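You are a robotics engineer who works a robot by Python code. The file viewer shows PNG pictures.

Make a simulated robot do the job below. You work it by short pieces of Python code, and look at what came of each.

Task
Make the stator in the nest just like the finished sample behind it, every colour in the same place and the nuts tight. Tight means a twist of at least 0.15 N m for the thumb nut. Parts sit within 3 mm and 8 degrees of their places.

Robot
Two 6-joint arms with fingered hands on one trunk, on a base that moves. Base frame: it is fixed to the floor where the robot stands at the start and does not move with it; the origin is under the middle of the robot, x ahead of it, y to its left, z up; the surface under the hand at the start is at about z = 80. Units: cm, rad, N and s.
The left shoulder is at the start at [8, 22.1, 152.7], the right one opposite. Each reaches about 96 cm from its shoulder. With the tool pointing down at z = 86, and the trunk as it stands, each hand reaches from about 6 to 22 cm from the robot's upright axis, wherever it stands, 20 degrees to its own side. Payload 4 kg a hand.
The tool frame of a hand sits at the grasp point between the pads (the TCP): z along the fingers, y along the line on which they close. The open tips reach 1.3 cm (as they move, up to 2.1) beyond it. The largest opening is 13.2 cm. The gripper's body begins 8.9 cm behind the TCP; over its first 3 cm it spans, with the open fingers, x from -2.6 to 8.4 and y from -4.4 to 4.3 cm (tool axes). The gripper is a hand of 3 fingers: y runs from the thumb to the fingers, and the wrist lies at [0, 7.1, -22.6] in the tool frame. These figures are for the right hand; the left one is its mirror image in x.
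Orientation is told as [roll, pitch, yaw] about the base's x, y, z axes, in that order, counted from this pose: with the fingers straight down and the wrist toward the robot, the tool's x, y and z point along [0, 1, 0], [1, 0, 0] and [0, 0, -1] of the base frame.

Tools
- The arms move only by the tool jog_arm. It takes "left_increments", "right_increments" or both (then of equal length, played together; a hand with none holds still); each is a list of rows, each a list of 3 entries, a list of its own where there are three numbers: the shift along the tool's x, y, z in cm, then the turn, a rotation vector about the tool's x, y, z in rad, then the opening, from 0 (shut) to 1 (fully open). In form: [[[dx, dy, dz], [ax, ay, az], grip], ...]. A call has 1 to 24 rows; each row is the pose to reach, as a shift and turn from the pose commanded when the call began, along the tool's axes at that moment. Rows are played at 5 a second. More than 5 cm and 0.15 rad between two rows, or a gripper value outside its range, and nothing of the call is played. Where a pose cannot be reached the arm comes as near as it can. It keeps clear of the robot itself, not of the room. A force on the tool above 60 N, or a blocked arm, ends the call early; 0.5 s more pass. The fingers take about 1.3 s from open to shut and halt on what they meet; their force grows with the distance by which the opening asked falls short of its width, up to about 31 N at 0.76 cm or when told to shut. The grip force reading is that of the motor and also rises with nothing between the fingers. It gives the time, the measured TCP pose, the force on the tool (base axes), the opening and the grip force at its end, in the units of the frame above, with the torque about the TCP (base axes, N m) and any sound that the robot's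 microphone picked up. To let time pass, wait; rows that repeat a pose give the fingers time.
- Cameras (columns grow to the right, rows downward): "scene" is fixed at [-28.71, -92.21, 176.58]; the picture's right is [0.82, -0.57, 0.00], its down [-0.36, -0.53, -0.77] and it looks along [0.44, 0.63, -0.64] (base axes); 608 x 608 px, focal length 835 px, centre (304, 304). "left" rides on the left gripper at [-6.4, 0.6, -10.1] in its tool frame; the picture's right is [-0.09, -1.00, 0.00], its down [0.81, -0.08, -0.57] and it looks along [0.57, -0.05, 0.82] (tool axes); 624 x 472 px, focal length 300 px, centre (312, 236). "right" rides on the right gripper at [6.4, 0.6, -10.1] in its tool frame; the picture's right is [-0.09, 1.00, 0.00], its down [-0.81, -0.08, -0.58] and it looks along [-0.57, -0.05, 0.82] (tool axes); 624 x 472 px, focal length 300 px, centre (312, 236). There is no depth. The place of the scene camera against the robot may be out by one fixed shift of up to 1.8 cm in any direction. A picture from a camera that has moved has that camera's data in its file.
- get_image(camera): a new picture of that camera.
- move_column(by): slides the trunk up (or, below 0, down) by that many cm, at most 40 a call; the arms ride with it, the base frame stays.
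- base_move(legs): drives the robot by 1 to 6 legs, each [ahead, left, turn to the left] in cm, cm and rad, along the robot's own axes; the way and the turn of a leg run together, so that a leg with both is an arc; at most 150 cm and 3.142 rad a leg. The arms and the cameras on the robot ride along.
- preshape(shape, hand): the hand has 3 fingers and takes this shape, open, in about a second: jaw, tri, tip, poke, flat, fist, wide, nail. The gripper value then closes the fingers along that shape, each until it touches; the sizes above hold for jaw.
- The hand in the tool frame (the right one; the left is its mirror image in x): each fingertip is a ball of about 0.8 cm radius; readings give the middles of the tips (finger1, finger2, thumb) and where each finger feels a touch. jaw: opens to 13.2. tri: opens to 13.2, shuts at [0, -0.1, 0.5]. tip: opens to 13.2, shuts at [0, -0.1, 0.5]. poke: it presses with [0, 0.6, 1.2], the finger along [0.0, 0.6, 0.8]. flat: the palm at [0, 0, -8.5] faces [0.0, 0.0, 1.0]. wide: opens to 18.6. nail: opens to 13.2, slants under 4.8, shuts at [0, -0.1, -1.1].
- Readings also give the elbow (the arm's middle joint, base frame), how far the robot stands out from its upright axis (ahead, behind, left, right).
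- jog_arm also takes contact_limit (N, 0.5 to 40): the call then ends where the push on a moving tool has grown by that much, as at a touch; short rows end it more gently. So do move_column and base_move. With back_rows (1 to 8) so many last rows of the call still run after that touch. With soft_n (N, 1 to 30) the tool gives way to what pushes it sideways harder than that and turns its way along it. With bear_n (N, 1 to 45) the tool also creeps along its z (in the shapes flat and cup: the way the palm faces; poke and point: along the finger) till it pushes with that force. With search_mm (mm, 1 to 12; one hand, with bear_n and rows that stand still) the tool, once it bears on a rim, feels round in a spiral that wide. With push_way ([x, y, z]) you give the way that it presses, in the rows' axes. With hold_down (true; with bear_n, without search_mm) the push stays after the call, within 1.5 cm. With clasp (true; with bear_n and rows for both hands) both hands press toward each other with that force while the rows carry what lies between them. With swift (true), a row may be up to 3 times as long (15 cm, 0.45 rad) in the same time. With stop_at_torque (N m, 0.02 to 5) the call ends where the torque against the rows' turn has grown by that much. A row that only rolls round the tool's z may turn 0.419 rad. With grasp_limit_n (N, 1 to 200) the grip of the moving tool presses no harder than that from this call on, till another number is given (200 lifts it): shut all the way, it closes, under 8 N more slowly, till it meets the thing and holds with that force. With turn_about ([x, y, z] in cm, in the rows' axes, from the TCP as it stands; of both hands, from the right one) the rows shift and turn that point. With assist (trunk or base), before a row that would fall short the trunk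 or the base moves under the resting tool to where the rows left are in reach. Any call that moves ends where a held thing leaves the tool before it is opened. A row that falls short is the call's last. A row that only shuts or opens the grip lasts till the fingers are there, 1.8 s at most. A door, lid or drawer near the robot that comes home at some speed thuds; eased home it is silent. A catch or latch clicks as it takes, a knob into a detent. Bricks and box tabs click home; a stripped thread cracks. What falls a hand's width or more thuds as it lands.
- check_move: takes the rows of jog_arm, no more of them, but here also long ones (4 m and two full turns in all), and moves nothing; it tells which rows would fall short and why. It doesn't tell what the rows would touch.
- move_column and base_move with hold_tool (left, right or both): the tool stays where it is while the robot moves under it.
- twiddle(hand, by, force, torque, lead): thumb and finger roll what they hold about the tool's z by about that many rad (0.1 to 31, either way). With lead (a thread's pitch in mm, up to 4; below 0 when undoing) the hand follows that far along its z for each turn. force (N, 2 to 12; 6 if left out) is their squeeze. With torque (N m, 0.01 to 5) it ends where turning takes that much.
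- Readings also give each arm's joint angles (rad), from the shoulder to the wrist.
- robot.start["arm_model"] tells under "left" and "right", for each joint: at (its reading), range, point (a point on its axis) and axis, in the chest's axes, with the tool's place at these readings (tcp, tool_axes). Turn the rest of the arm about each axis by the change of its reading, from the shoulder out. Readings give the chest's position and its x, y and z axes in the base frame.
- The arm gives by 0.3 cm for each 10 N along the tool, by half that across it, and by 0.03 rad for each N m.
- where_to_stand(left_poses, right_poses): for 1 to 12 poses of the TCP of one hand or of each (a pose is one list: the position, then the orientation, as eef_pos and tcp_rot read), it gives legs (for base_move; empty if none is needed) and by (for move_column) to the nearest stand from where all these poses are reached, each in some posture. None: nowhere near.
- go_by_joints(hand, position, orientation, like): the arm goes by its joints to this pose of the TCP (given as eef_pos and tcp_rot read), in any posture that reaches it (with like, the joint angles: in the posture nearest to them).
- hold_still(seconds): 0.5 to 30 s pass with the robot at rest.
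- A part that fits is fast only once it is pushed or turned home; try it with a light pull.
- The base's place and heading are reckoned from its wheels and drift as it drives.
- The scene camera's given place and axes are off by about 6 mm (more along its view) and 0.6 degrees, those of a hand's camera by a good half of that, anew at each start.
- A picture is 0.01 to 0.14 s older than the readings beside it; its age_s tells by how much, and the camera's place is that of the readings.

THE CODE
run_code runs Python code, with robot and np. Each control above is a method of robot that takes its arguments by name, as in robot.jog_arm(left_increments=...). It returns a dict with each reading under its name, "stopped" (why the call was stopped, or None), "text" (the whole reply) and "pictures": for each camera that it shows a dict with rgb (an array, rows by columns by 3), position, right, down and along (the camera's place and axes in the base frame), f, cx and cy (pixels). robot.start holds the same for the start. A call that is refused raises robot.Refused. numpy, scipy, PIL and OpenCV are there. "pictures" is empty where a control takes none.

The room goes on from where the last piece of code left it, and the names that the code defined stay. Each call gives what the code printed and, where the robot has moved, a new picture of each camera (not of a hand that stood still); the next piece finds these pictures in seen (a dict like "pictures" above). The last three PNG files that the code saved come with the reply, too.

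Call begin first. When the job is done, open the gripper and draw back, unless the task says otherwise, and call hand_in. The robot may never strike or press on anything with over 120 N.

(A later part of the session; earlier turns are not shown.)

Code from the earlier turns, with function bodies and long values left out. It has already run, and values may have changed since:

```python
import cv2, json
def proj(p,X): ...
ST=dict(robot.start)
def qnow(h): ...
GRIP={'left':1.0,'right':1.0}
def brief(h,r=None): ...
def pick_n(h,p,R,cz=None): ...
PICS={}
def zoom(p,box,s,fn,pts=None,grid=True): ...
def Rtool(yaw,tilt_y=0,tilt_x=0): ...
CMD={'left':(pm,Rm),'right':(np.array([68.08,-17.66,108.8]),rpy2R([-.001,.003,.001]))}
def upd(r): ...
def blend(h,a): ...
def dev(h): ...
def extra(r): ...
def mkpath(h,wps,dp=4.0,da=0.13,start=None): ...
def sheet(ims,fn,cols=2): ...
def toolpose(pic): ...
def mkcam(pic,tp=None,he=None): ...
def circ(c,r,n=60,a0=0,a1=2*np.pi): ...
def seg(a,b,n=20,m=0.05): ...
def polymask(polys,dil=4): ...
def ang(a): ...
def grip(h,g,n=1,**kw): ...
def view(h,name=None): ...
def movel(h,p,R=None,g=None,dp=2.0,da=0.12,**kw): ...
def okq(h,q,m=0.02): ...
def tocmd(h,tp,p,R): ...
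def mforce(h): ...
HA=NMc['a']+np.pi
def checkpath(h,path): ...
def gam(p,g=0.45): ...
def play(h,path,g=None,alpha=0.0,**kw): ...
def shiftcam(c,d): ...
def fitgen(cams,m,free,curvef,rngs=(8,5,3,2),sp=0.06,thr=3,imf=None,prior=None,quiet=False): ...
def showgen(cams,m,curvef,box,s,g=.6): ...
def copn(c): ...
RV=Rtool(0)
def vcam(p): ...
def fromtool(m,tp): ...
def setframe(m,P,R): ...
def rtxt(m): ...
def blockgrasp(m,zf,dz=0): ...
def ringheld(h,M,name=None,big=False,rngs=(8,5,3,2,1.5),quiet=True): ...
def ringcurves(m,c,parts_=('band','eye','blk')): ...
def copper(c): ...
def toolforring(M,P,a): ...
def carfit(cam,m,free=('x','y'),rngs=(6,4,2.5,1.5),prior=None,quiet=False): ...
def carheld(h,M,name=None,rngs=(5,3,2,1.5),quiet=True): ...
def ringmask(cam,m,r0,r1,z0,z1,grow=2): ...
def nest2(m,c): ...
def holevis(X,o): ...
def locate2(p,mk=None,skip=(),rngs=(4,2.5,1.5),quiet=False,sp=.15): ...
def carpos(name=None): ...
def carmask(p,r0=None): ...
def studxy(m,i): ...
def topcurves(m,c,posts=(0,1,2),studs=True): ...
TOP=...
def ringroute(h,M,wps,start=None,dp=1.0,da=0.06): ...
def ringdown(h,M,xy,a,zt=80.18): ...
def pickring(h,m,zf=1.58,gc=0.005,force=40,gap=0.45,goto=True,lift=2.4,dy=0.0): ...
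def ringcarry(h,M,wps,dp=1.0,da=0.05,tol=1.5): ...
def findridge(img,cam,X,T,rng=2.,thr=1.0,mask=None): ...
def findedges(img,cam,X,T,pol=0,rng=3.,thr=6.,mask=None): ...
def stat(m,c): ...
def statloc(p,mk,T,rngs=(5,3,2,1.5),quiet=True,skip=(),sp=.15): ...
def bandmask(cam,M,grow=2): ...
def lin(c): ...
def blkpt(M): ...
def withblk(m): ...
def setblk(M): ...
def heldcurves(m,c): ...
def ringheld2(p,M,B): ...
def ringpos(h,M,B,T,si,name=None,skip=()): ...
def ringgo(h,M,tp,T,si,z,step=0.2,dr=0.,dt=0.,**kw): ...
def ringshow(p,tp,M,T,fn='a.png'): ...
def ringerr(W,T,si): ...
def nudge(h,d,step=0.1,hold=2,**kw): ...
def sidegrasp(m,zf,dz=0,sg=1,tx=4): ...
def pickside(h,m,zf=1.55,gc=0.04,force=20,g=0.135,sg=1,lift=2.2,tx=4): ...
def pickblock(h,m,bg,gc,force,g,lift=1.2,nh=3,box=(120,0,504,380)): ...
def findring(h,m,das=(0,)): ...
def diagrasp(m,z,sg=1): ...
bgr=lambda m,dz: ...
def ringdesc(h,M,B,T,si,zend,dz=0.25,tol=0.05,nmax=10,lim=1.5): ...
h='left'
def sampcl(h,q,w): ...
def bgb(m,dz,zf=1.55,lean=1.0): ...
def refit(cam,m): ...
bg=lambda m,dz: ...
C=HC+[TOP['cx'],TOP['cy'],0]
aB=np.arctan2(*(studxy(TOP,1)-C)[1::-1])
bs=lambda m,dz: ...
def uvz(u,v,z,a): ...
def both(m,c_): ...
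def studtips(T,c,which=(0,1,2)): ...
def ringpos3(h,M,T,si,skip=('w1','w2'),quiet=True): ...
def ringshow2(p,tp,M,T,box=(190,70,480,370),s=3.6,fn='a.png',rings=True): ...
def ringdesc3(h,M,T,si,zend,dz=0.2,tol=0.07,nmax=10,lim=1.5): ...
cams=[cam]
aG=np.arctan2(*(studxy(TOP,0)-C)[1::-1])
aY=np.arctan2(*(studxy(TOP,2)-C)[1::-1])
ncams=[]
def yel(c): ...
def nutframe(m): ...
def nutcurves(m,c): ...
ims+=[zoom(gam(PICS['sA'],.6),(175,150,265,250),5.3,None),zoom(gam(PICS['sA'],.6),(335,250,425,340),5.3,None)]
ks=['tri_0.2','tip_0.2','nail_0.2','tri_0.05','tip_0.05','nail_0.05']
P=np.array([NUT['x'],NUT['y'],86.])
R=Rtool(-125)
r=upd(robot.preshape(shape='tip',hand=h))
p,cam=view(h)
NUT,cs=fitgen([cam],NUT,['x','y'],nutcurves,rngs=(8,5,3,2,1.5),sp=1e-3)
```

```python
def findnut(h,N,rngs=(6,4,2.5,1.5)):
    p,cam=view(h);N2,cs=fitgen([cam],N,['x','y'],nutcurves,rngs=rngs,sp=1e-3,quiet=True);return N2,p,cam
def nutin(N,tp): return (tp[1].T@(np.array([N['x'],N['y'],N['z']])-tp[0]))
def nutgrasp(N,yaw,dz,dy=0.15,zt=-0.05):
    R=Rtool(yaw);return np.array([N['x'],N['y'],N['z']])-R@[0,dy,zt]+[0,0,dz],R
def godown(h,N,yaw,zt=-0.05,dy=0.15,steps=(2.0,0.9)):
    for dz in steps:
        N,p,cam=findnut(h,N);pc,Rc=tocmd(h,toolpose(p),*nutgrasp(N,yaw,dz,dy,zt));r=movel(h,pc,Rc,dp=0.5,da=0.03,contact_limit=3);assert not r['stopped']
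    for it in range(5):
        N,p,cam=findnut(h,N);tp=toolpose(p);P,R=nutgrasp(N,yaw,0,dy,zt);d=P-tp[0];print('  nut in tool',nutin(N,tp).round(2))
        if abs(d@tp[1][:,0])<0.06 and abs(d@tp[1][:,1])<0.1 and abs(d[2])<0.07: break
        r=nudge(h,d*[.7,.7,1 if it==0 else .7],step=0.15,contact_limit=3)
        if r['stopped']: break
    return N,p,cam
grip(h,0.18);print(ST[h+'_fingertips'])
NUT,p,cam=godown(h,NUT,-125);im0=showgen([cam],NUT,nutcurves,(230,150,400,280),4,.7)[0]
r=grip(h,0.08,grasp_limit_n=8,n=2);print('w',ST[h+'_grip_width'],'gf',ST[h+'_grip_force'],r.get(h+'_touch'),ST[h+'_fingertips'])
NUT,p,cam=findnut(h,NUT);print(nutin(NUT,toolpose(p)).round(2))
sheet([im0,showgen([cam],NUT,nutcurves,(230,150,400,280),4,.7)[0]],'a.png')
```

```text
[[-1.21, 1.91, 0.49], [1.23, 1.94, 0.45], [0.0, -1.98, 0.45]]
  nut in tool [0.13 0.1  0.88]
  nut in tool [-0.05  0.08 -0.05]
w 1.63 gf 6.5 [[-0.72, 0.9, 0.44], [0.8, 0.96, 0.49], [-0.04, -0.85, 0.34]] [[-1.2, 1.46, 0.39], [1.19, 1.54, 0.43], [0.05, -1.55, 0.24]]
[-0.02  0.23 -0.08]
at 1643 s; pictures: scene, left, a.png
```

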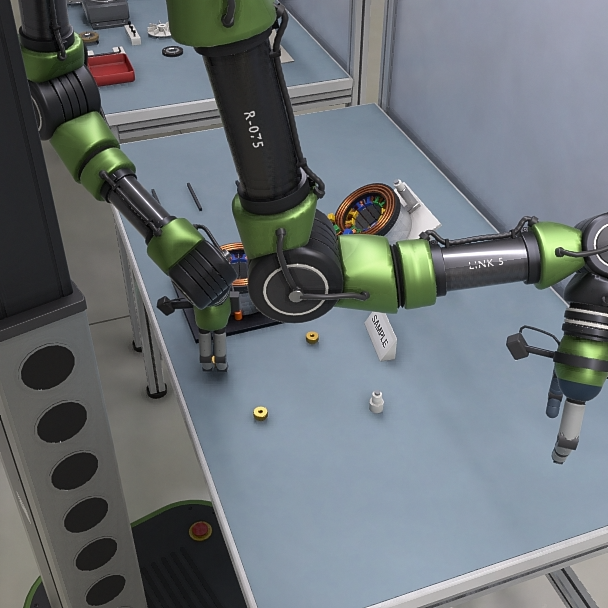

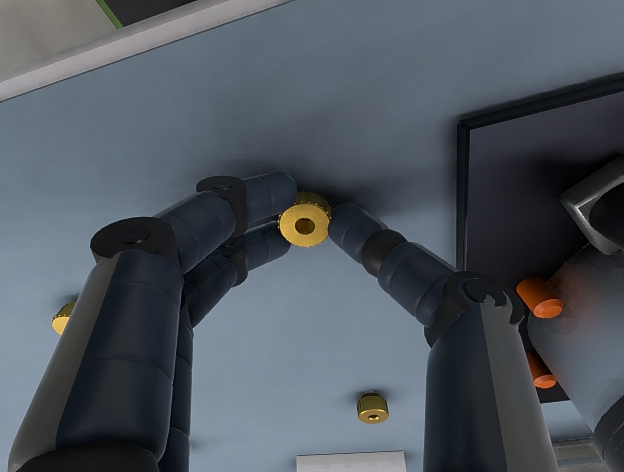

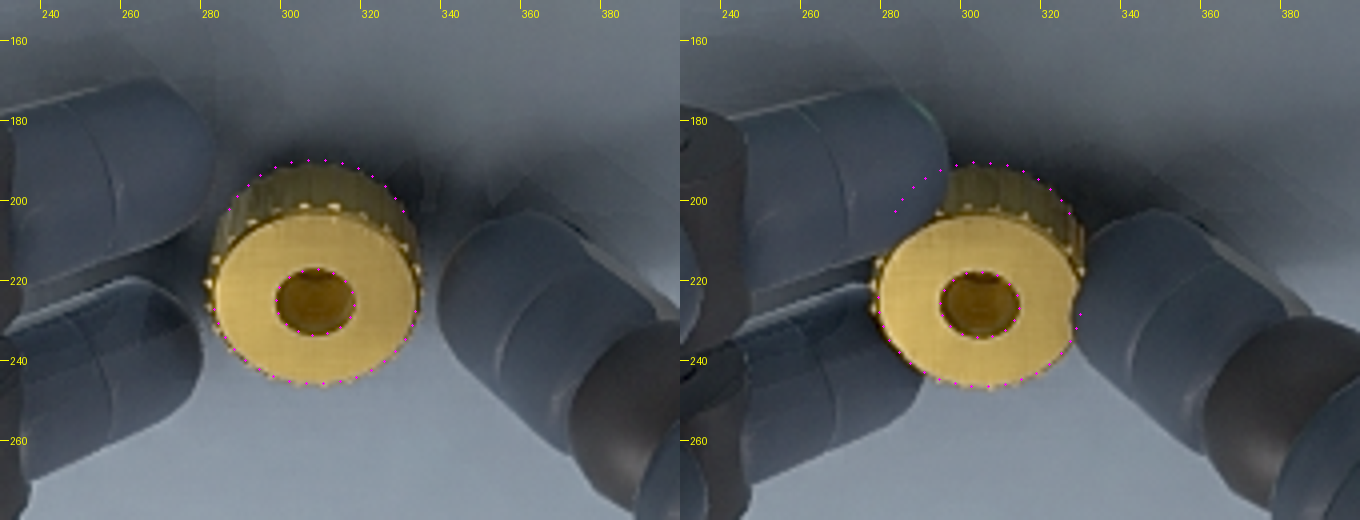

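```python
q0=qnow(h);t0=ST['t']
r=upd(robot.twiddle(hand=h,by=0.6,force=5));print(r['text']);print(ST['t']-t0,(qnow(h)-q0).round(3),dev(h))
NUT,p,cam=findnut(h,NUT);print(nutin(NUT,toolpose(p)).round(2))
showgen([cam],NUT,nutcurves,(200,130,420,300),4,.7)[0].save('a.png')
```

```text
t: 1648.5
left_eef_pos: [16.7, -1.75, 81.51]
left_tcp_rot: [0.007, 0.003, -2.782]
left_wrist_force: [-0.2, -0.2, -0.1]
left_mean force: [0.0, 0.13, 0.47]
left_moment: [0.03, 0.03, -0.02]
left_grip_width: 2.38
left_grip_force: 0.1
left_shape: tip
left_fingertips: [[-1.21, 1.93, 0.51], [1.21, 1.86, 0.53], [0.01, -2.13, 0.41]]
left_joint angles: [-1.412, -0.346, 0.0, 1.485, -0.702, -1.363, -1.131]
left_elbow: [5.48, 25.29, 121.68]
right_eef_pos: [36.25, -53.71, 99.7]
right_tcp_rot: [0.002, -0.007, 0.699]
right_wrist_force: [0.1, -0.8, -0.2]
right_mean force: [0.09, 0.04, 0.14]
right_moment: [-0.03, -0.01, 0.03]
right_grip_width: 5.37
right_grip_force: 0.1
right_shape: jaw
right_fingertips: [[1.15, 3.45, 0.5], [-1.21, 3.42, 0.55], [0.04, -3.6, 0.34]]
right_joint angles: [0.538, 0.066, 0.0, 1.644, -0.688, -1.888, -1.405]
right_elbow: [12.16, -31.53, 121.26]
trunk travel left (down, up): [-83.6, 0.4]
robot x, y, heading: [-1.33, -6.08, -0.005]
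stands out: [49.7, 29.0, 38.4, 53.0]
chest position: [-1.07, -6.03, 158.38]
chest axes: [[1.0, -0.0057, -0.0011], [0.0057, 1.0, 0.0005], [0.0011, -0.0005, 1.0]]
fingers rolled: 0.593
strokes: 1
5.900000000000091 [-0.087 -0.093  0.068 -0.196  0.293 -0.368] [ -0.094  -0.03   -0.03   -0.068  -0.356 -34.26 ]
[ 0.05  0.21 -0.02]
at 1649 s; pictures: scene, left, a.png
```

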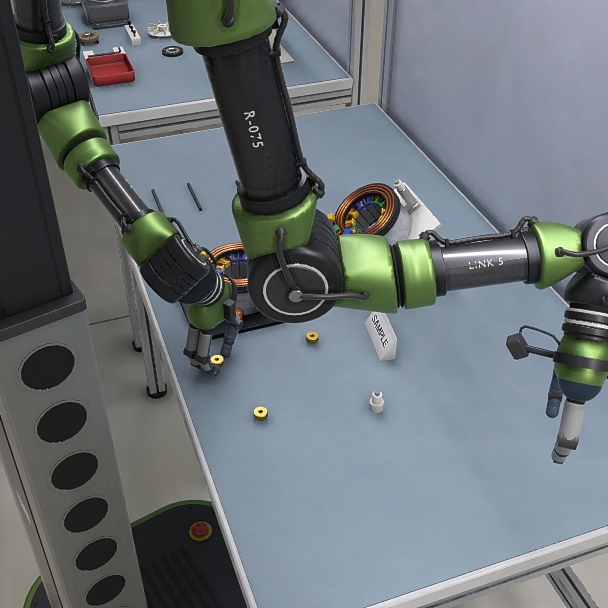

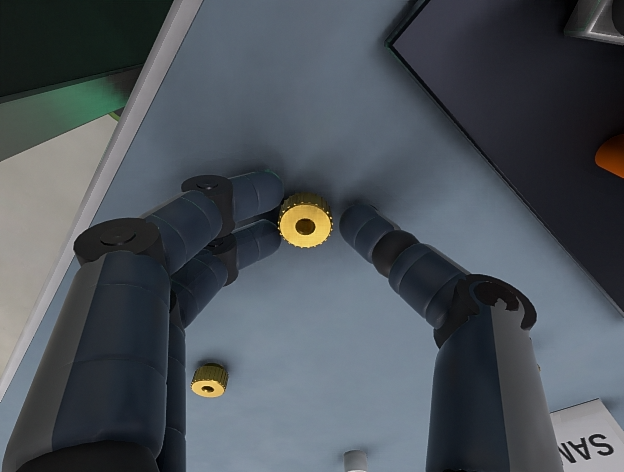

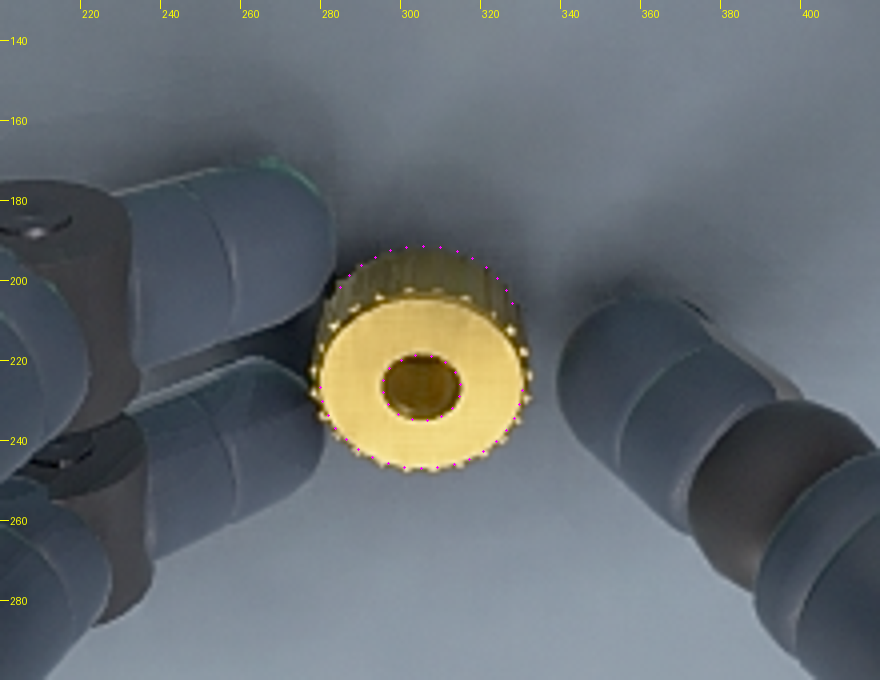

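```python
blend(h,1.0);GRIP[h]=0.18
for i,a in enumerate((aG,aB,aY)):
    S=studxy(TOP,i);s=''
    for yaw in range(-200,101,10):
        s+=str(int(all(okq(h,pick_n(h,S+[0,0,z],Rtool(yaw))) for z in(89.6,91.0))))
    print('GBY'[i],round(np.degrees(a)),s)
r=movel(h,nutgrasp(NUT,-125,0,0.2)[0],Rtool(-125),da=0.1,alpha=0.3)
NUT,p,cam=godown(h,NUT,-125,dy=0.2,steps=())
r=grip(h,0.07,grasp_limit_n=9,n=2);print('w',ST[h+'_grip_width'],'gf',ST[h+'_grip_force'],r.get(h+'_touch'),ST[h+'_fingertips'])
NUT,p,cam=findnut(h,NUT);tp=toolpose(p);t=nutin(NUT,tp);print(t.round(2))
def nutheld(h,NH,free=('x','y','z','rx','ry'),quiet=True):
    p,cam=view(h);vc=vcam(p);vc['mask']=p['mask']
    N2,cs=fitgen([vc],NH,list(free),nutcurves,rngs=(4,2.5,1.5),sp=1e-3,prior=dict(x=.2,y=.2,z=.03,rx=.05,ry=.05),quiet=quiet)
    print('t',ST['t'],'nut in hand %.2f %.2f %.2f tilt %.1f %.1f'%(N2['x'],N2['y'],N2['z'],np.degrees(N2['rx']),np.degrees(N2['ry'])),'w',ST[h+'_grip_width'],'gf',ST[h+'_grip_force']);return N2,vc
v=RV@t;NH=dict(NUT,x=v[0],y=v[1],z=v[2],rx=0.,ry=0.)
NH,vc=nutheld(h,NH);NH0=dict(NH)
r=movel(h,CMD[h][0]+[0,0,1.0],dp=0.25);NH,vc=nutheld(h,NH)
r=upd(robot.hold_still(seconds=3));NH,vc=nutheld(h,NH)
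showgen([vc],NH,nutcurves,(240,160,380,280),6,.7)[0].save('a.png')
```

```text
G 166 1011111111111110000000001111000
B -161 1111111111111000000000011111111
Y 133 0011111111111111000000000010000
  nut in tool [-0.14  0.25 -0.05]
  nut in tool [-0.05  0.28 -0.07]
w 1.71 gf 6.9 [[-0.67, 1.06, 0.44], [0.71, 0.95, 0.47], [-0.02, -0.86, 0.28]] [[-1.13, 1.54, 0.41], [1.21, 1.48, 0.45], [0.03, -1.53, 0.33]]
[-0.02  0.24 -0.08]
t 1652.6 nut in hand 0.25 -0.02 0.07 tilt 1.8 0.5 w 1.71 gf 6.9
t 1654.1 nut in hand 0.26 -0.02 0.07 tilt 1.9 1.3 w 1.71 gf 7.4
t 1657.1 nut in hand 0.20 -0.02 0.07 tilt 1.2 2.2 w 1.59 gf 6.2
at 1657 s; pictures: scene, left, a.png
```

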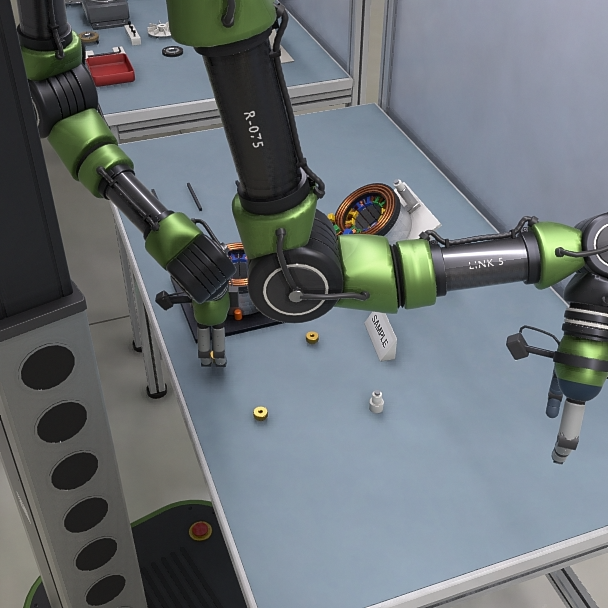

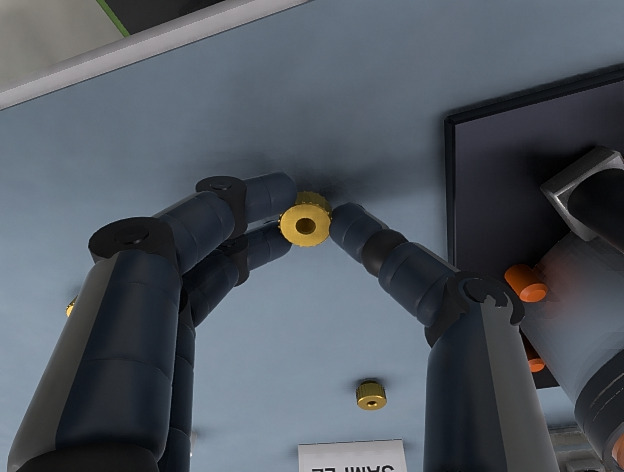

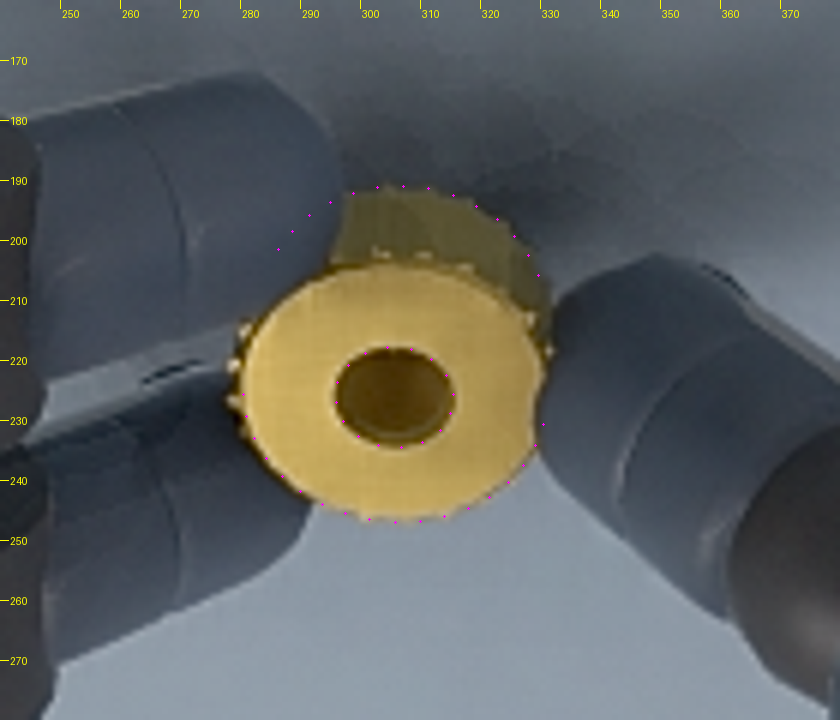

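```python
for i in range(2):
    r=upd(robot.hold_still(seconds=3));NH,vc=nutheld(h,NH)
r=movel(h,CMD[h][0]+[0,0,3],dp=0.7);NH,vc=nutheld(h,NH)
S=studxy(TOP,0);R=Rtool(-110)
path=mkpath(h,[(np.r_[CMD[h][0][:2],91.8],CMD[h][1]),(S+[0,0,91.8]-R@(RV@[NH['x'],NH['y'],0]),R)],1.2,0.08)
print(checkpath(h,path)[:100]);r=play(h,path+[path[-1]]*2,alpha=0.2);brief(h)
NH,vc=nutheld(h,NH)
p,cam=view(h);zoom(gam(p,.65),(170,70,480,370),3.4,'a.png')
```

```text
t 1660.1 nut in hand 0.20 -0.02 0.06 tilt 1.0 2.4 w 1.59 gf 6.3
t 1663.1 nut in hand 0.20 -0.02 0.06 tilt 0.9 2.6 w 1.59 gf 6.3
t 1664.7 nut in hand 0.19 -0.05 0.05 tilt 2.8 2.8 w 1.4 gf 8.1
every row is in reach
left t 1669.2 pos [20.95, 13.38, 91.83] rpy [  -0.2    0.5 -110.2] F [0.1, -0.2, 0.4] M [0.02, 0.02, 0.0] w 1.42 gf 5.8 stop None
t 1669.2 nut in hand 0.18 -0.04 0.05 tilt 2.1 1.1 w 1.42 gf 5.8
at 1669 s; pictures: scene, left, a.png
```

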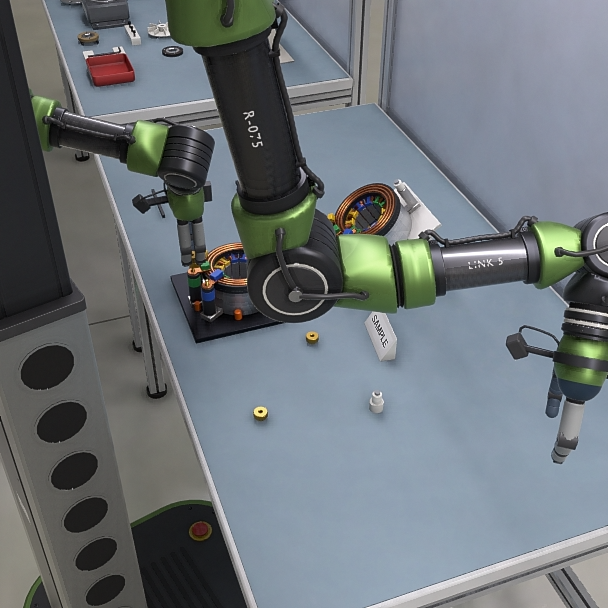

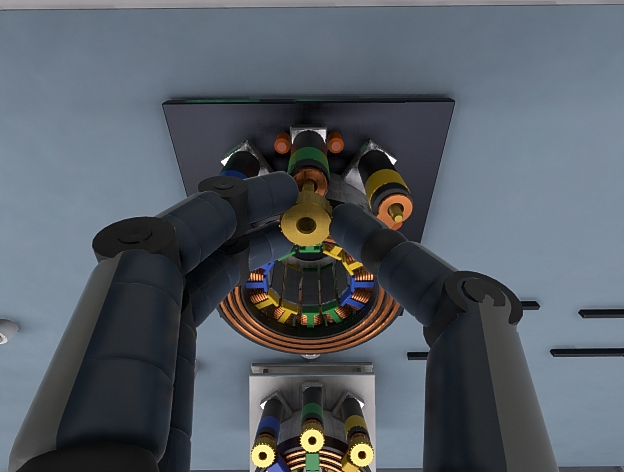

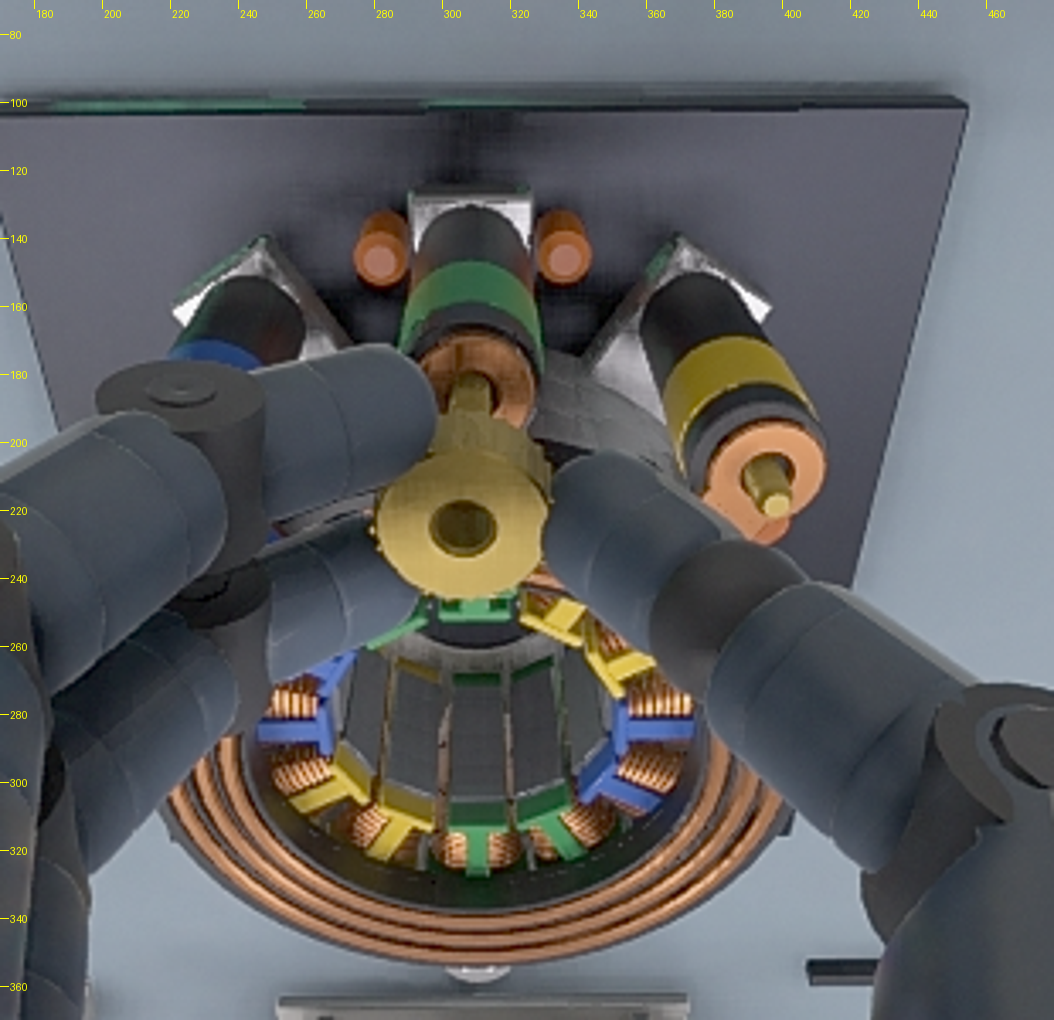

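```python
SM=dict(zt=89.1,rt=.19,ze=88.17,re=.88,cx=C[0],cy=C[1],zc=87.78,Ro=6.52,Ri=4.44,hb=86.85,pz=87.95,pR=1.07,zb=87.45,zb2=86.2,sr=.27,dx=0.,dy=0.,dz=0.)
for i in range(3):
    S=studxy(TOP,i);SM.update({'sx%d'%i:S[0],'sy%d'%i:S[1],'ex%d'%i:0.,'ey%d'%i:0.})
def sxy(m,i): return np.array([m['sx%d'%i],m['sy%d'%i],0.])
def stat2(m,c):
    d=np.array([m['dx'],m['dy'],m['dz']]);o=c['position']-d;cv={};Cc=np.array([m['cx'],m['cy'],0])
    def fc(X,T): N=np.c_[T[:,1],-T[:,0],T[:,2]];v=o-X;v/=np.linalg.norm(v,axis=1)[:,None];return (v*N).sum(1),N
    def add(k,X,T,vis): cv[k]=(X+d,T,None,vis)
    X,T=circ(Cc+[0,0,m['zc']],m['Ro'],72);f,N=fc(X,T);add('ot',X,T,(f<-.03)&(N@ang(HA)<.6))
    X,T=circ(Cc+[0,0,m['hb']],m['Ri'],48);f,N=fc(X,T);add('ib',X,T,f<-.3)
    for i in range(3):
        S=sxy(m,i);er=(S-Cc)/np.linalg.norm(S-Cc);u=(o-S)*[1,1,0];dist=np.linalg.norm(u);u/=dist;n=np.array([-u[1],u[0],0])
        if i not in m.get('nuts',()):
            X,T=circ(S+[0,0,m['zt']],m['rt'],10);f,N=fc(X,T);add('tip%d'%i,X,T,f<.1)
            X,T=circ(S+[m['ex%d'%i],m['ey%d'%i],m['ze']],m['re'],24);f,N=fc(X,T);add('eye%d'%i,X,T,(N@er>-.5)&(N@u>-.8))
            for sg in(1,-1):
                X,T=seg(S+sg*n*m['sr']+[0,0,m['ze']+.2],S+sg*n*m['sr']+[0,0,m['ze']+.6],4);add('s%d%+d'%(i,sg),X,T,np.full(4,dist>5))
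        for k in('zb','zb2'):
            X,T=circ(S+[0,0,m[k]],m['pR'],24);f,N=fc(X,T);add(k+'_%d'%i,X,T,(f>.2)&(N@er>-.3))
    return cv
for c in cams: pass
c=cams[2];S=sxy(SM,2)
showgen([c],SM,stat2,(200,70,440,330),4,.65)[0].save('a.png')
```

```text
at 1669 s; pictures: a.png
```

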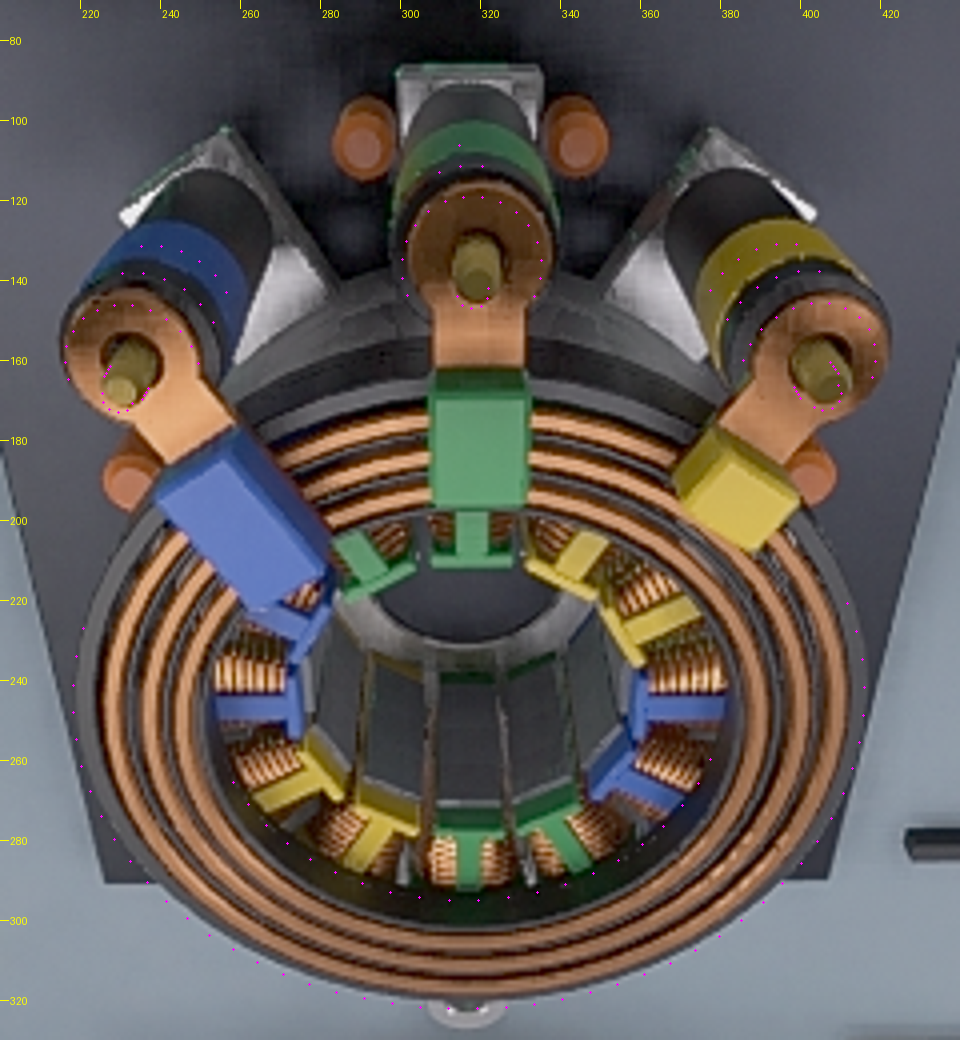

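```python
SM.update(zb=87.05,zb2=85.55)
for c in cams: c['mask']=c.get('mask')
fr=['zt','rt','ze','re','Ro','hb','zb','zb2','pR','sr','cx','cy']+[k%i for i in range(3) for k in('sx%d','sy%d','ex%d','ey%d')]
SM1,cs=fitgen(cams,SM,[],stat2,rngs=(5,3),sp=0.15,quiet=True) if False else (SM,cams)
def loc2(cam,m,rngs=(5,3,2,1.5),sp=.15,quiet=True):
    mm,_=fitgen([cam],dict(m,dx=0.,dy=0.,dz=0.),['dx','dy','dz'],stat2,rngs=rngs,sp=1e-3,prior=dict(dx=sp,dy=sp,dz=sp),quiet=quiet);return np.array([mm['dx'],mm['dy'],mm['dz']])
cs0=[]
for c in cams:
    d=loc2(c,SM);print(d.round(3));c2=shiftcam(c,-d);c2['mask']=c.get('mask');cs0.append(c2)
pr={k:.08 for k in fr};pr.update(zb=.3,zb2=.3,zt=.04)
SM,cs=fitgen(cs0,SM,fr,stat2,rngs=(3,2,1.5,1.2),sp=0.04,prior=pr)
showgen([cs[2]],SM,stat2,(200,70,440,330),4,.65)[0].save('a.png')
```

```text
[-0.032  0.115 -0.022]
[ 0.011  0.04  -0.094]
[-0.108  0.087 -0.08 ]
{'ot': (128, 0.09), 'ib': (46, 0.16), 'tip0': (14, 0.14), 'eye0': (37, 0.28), 's0+1': (7, 0.49), 's0-1': (8, 0.12), 'zb_0': (12, 0.09), 'zb2_0': (11, 0.16), 'tip1': (17, 0.14), 'eye1': (38, 0.19), 's1+1': (7, 0.03), 's1-1': (7, 0.39), 'zb_1': (12, 0.2), 'zb2_1': (10, 0.08), 'tip2': (12, 0.19), 'eye2': (29, 0.28), 's2+1': (3, 0.1), 's2-1': (4, 0.04), 'zb_2': (9, 0.15), 'zb2_2': (11, 0.08)}
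{'zt': (89.133, 0.022), 'rt': (0.184, 0.006), 'ze': (88.167, 0.02), 're': (0.865, 0.005), 'Ro': (6.521, 0.01), 'hb': (86.789, 0.014), 'zb': (87.291, 0.038), 'zb2': (85.446, 0.042), 'pR': (1.086, 0.013), 'sr': (0.279, 0.005), 'cx': (28.889, 0.025), 'cy': (11.143, 0.021), 'sx0': (20.98, 0.021), 'sy0': (13.183, 0.021), 'ex0': (-0.038, 0.012), 'ey0': (0.004, 0.01), 'sx1': (21.145, 0.021), 'sy1': (8.518, 0.022), 'ex1': (-0.063, 0.011), 'ey1': (-0.055, 0.009), 'sx2': (23.393, 0.022), 'sy2': (17.182, 0.022), 'ex2': (0.032, 0.012), 'ey2': (0.046, 0.012)}
at 1669 s; pictures: a.png
```

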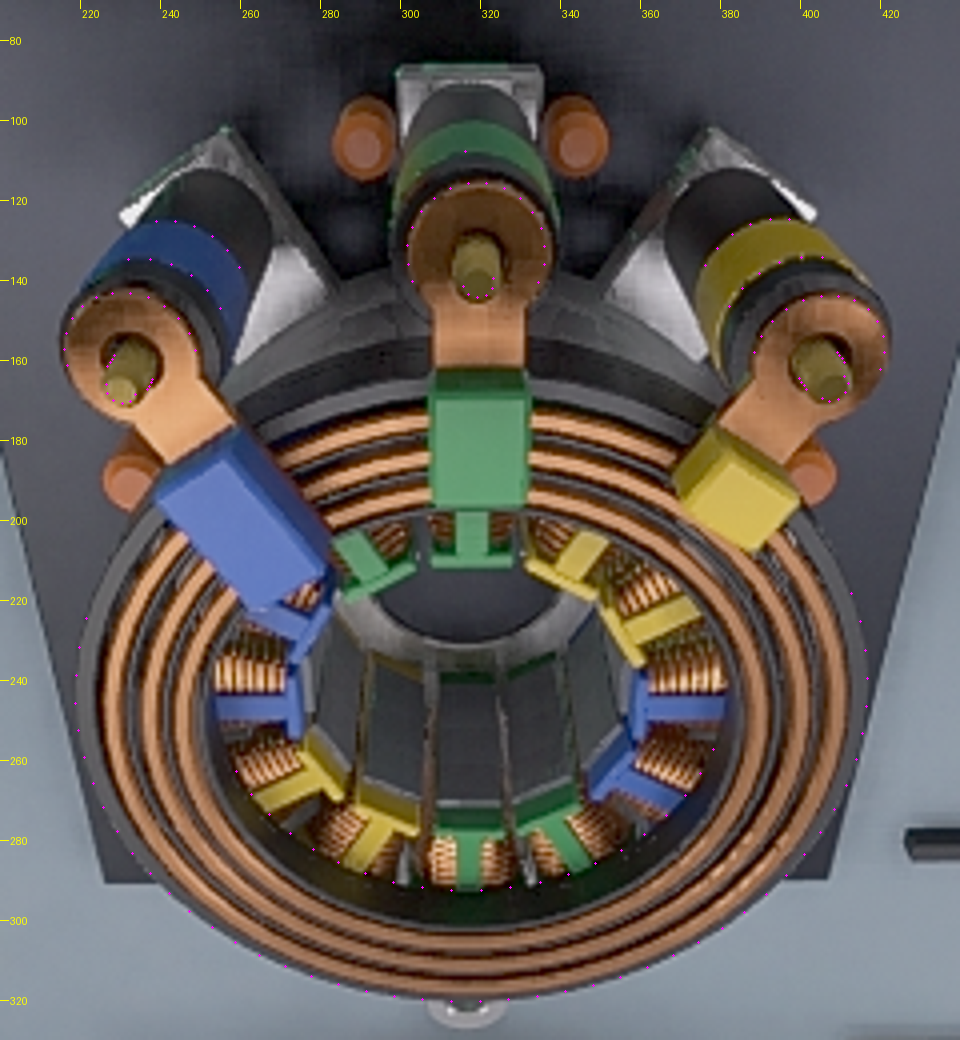

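```python
NHT=1.52
def nutmask(cam,N,grow=2):
    P,R=nutframe(N);X=np.r_[circ((0,0,0),1.08,24)[0],circ((0,0,-N['hh']),1.08,24)[0],circ((0,0,-NHT),.7,12)[0]]@R.T+P
    return polymask([cv2.convexHull(proj(cam,X).astype(np.float32))[:,0]],grow)
def handloc(h,p,mk=None,m=None):
    tp=toolpose(p);cam=mkcam(p,tp);cam['mask']=p['mask'] if mk is None else np.maximum(p['mask'],mk)
    d=loc2(cam,m or SM);return tp[0]-d,tp[1]
def nutpos(h,NH,si,refit=True,tilt=False):
    p,cam=view(h);vc=vcam(p)
    if refit: NH,_=fitgen([vc],NH,['x','y'],lambda m,c:{k:v for k,v in nutcurves(m,c).items() if k!='bot'},rngs=(3,2,1.5),sp=1e-3,prior=dict(x=.1,y=.1),quiet=True)
    tp=handloc(h,p,nutmask(vc,NH));P,R=nutframe(NH)
    top=tp[0]+tp[1]@RV@P;ax=tp[1]@RV@R[:,2];bot=top-ax*NHT;e=(bot-sxy(SM,si))*[1,1,0]
    print('t',ST['t'],'in hand %.2f %.2f | err'%(NH['x'],NH['y']),e[:2].round(3),'bottom z %.2f'%bot[2],'tilt',np.degrees(ax[:2]).round(1),'F',ST[h+'_wrist_force'],'w',ST[h+'_grip_width'])
    return NH,p,tp,e,bot[2]
def nutshow(p,tp,NH,fn='a.png',box=(220,110,420,300),s=5):
    c=mkcam(p,tp);P,R=nutframe(NH);top=tp[0]+tp[1]@RV@P
    def both(m,c_): cv=stat2(SM,c_);cv.update({'n'+k:v for k,v in nutcurves(dict(NH,x=top[0],y=top[1],z=top[2],rx=0,ry=0),c_).items()});return cv
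    showgen([c],{},both,box,s,.65)[0].save(fn)
def nutdesc(h,NH,si,zend,dz=0.4,tol=0.05,nmax=8,lim=1.5):
    for it in range(nmax):
        NH,p,tp,e,z=nutpos(h,NH,si)
        if z<zend+0.06 and np.linalg.norm(e)<tol: return NH,p,tp,e,z
        d=-0.6*e+[0,0,-np.clip(z-zend,-0.1,dz)]
        r=nudge(h,d,step=0.1,contact_limit=lim)
        if r['stopped']: break
    return nutpos(h,NH,si)
NH.update(rx=0.005,ry=0.015)
NH,p,tp,e,z=nutdesc(h,NH,0,89.3,dz=0.5);nutshow(p,tp,NH)
```

```text
t 1669.2 in hand 0.18 -0.04 | err [-0.08  -0.027] bottom z 90.41 tilt [-0.6 -1.2] F [0.1, -0.2, 0.4] w 1.42
t 1671.1 in hand 0.17 -0.02 | err [ 0.028 -0.05 ] bottom z 89.95 tilt [-0.4 -0.9] F [-0.2, 0.8, 0.2] w 1.46
t 1672.8 in hand 0.17 -0.02 | err [0.112 0.026] bottom z 89.51 tilt [-0.3 -0.9] F [0.1, -0.1, -0.2] w 1.46
t 1674.0 in hand 0.18 -0.03 | err [-0.011 -0.076] bottom z 89.28 tilt [-0.4 -1. ] F [0.5, -0.4, -0.7] w 1.46
t 1674.8 in hand 0.19 -0.03 | err [-0.007 -0.047] bottom z 89.25 tilt [-0.4 -1. ] F [0.2, 0.1, 0.5] w 1.46
at 1675 s; pictures: scene, left, a.png
```

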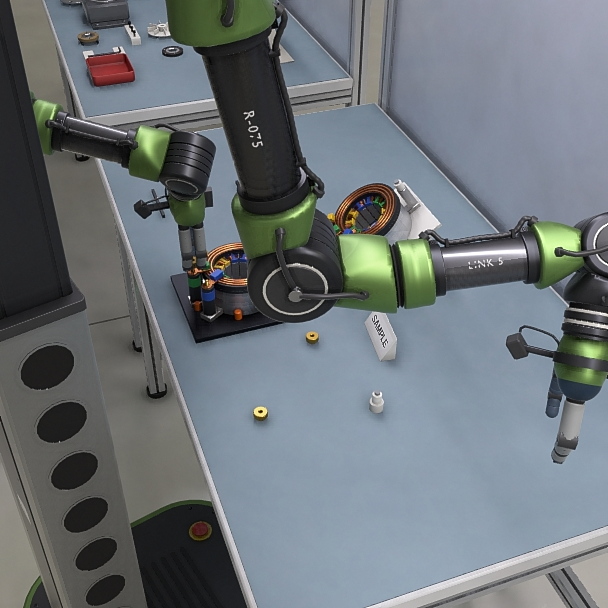

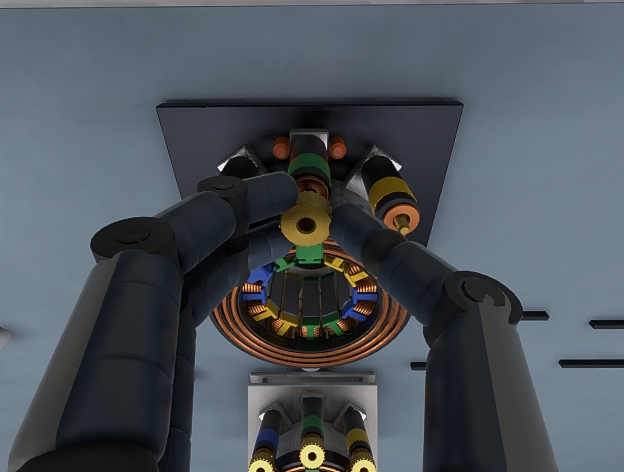

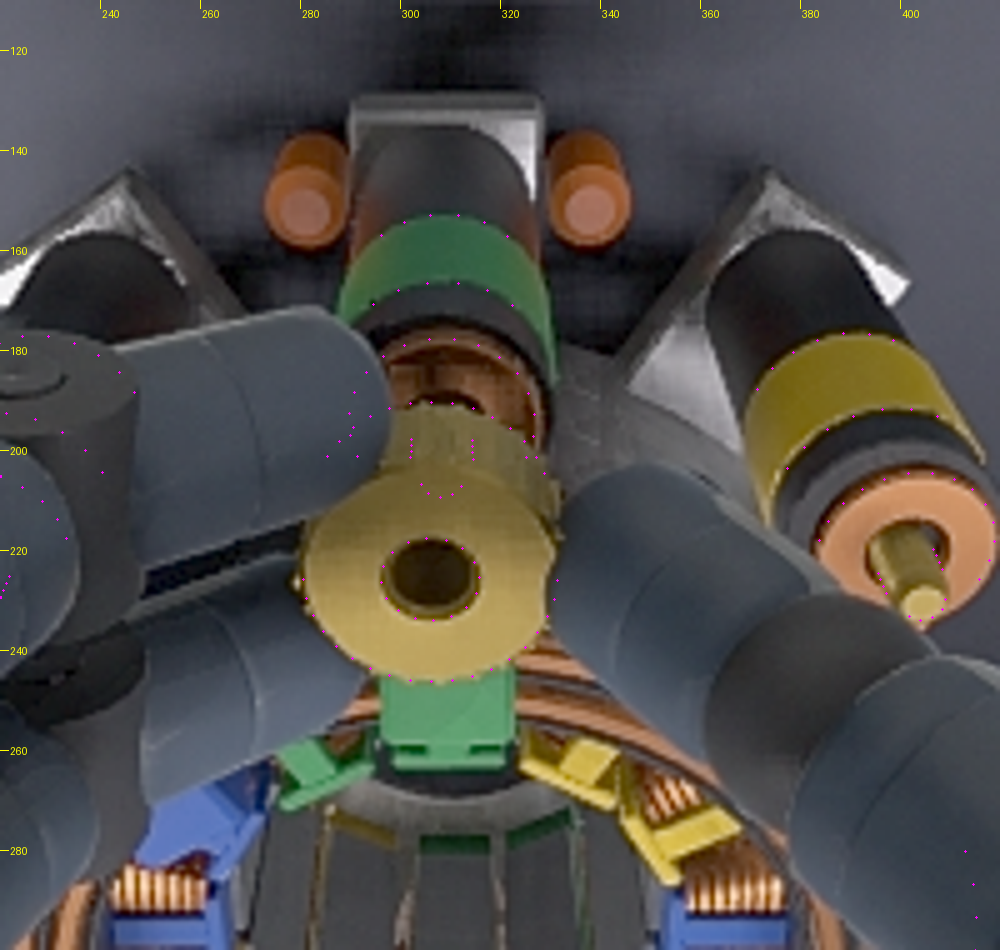

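```python
r=nudge(h,-0.5*e+[0,0,-0.45],step=0.03,contact_limit=1.5,hold=1);NH,p,tp,e,z=nutpos(h,NH,0)
if not r['stopped']:
    r=nudge(h,-0.4*e+[0,0,-0.4],step=0.03,contact_limit=1.5,hold=1);NH,p,tp,e,z=nutpos(h,NH,0)
print(r.get(h+'_touch'));nutshow(p,tp,NH)
```

```text
>> ["stopped in row 14 (left hand): the force on the tool changed by as much as was asked; the commanded pose now lies on the row's line, as far along as the tool got"]
  stop/dev: stopped in row 14 (left hand): the force on the tool changed by as much as was asked; the commanded pose now lies on the row's line, as far along as the tool got [ 0.065  0.059  0.183  0.093  0.222 -0.144]
t 1678.2 in hand 0.20 -0.01 | err [0.015 0.088] bottom z 88.94 tilt [-0.4 -0.9] F [-0.5, -1.4, 1.4] w 1.47
[[-0.64, 0.89, 0.44], [0.71, 1.0, 0.54], [0.06, -0.89, 0.4]]
at 1678 s; pictures: scene, left, a.png
```

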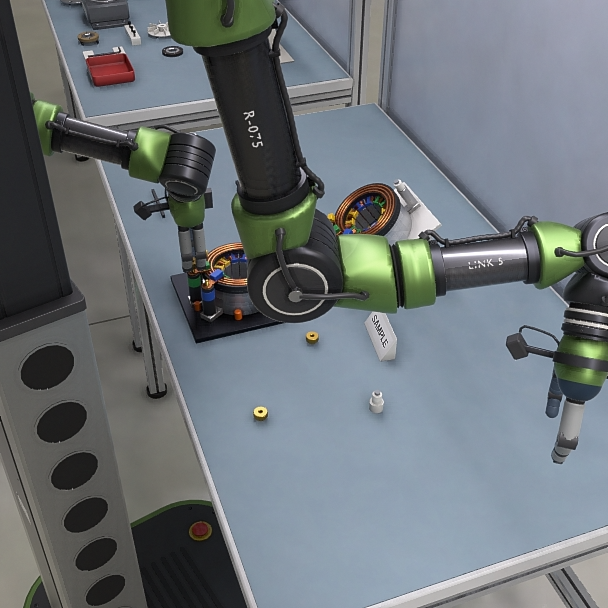

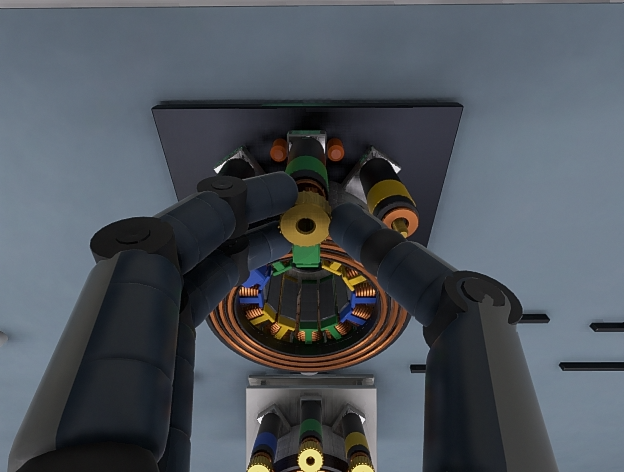

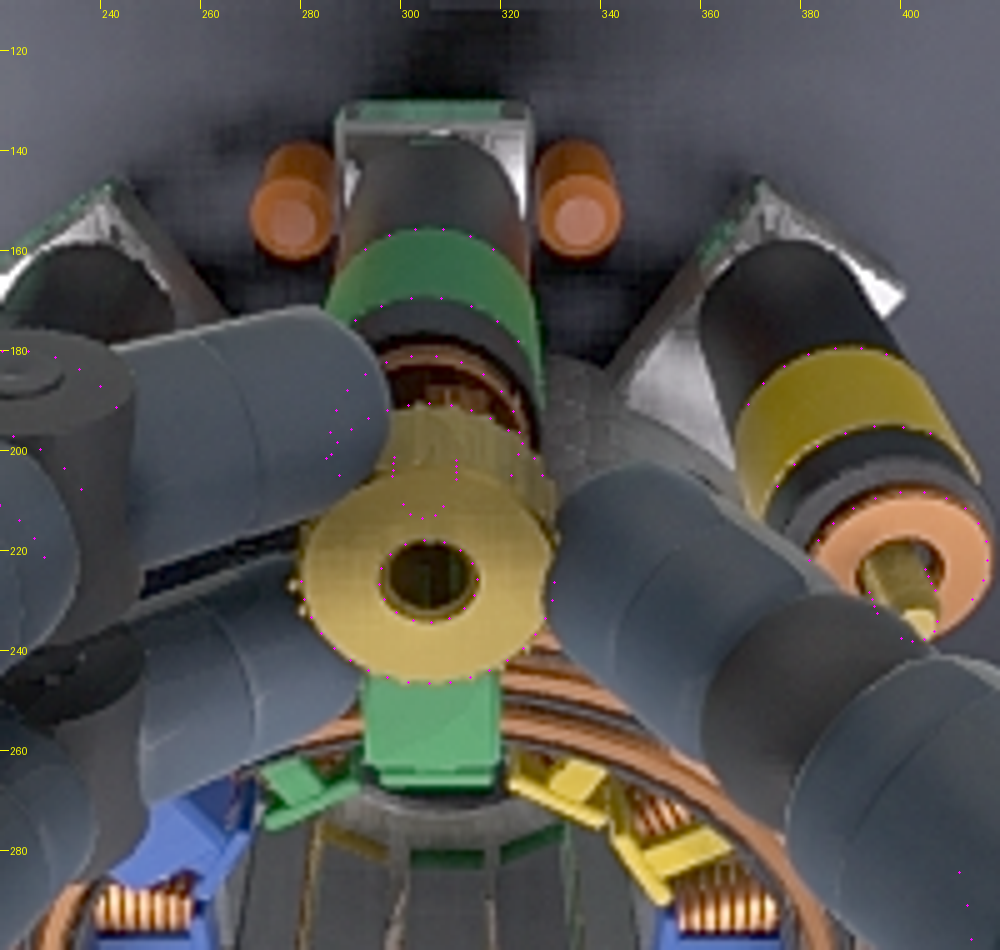

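```python
r=nudge(h,np.array([-0.01,-0.06,-0.03]),step=0.03,hold=2);NH,p,tp,e,z=nutpos(h,NH,0)
r=nudge(h,-0.3*e+[0,0,-0.35],step=0.03,contact_limit=2.5,hold=1);NH,p,tp,e,z=nutpos(h,NH,0)
r=upd(robot.hold_still(seconds=1));print(mforce(h),ST[h+'_moment'],r.get(h+'_touch'));nutshow(p,tp,NH)
```

```text
t 1679.2 in hand 0.19 -0.03 | err [-0.027 -0.032] bottom z 88.87 tilt [-0.4 -0.9] F [0.9, -0.3, -0.4] w 1.47
  >> ["stopped in row 11 (left hand): the force on the tool changed by as much as was asked; the commanded pose now lies on the row's line, as far along as the tool got"]
  stop/dev: stopped in row 11 (left hand): the force on the tool changed by as much as was asked; the commanded pose now lies on the row's line, as far along as the tool got [ 0.012 -0.05   0.22   0.     0.     0.   ]
t 1682.0 in hand 0.23 -0.07 | err [-0.073  0.031] bottom z 88.68 tilt [-0.4 -0.9] F [-0.2, -0.1, -1.5] w 1.51
[ 0.75  0.88 -2.35] [-0.02, 0.01, 0.0] [[-0.65, 0.96, 0.45], [0.7, 1.05, 0.48], [-0.05, -0.81, 0.36]]
at 1683 s; pictures: scene, a.png
```

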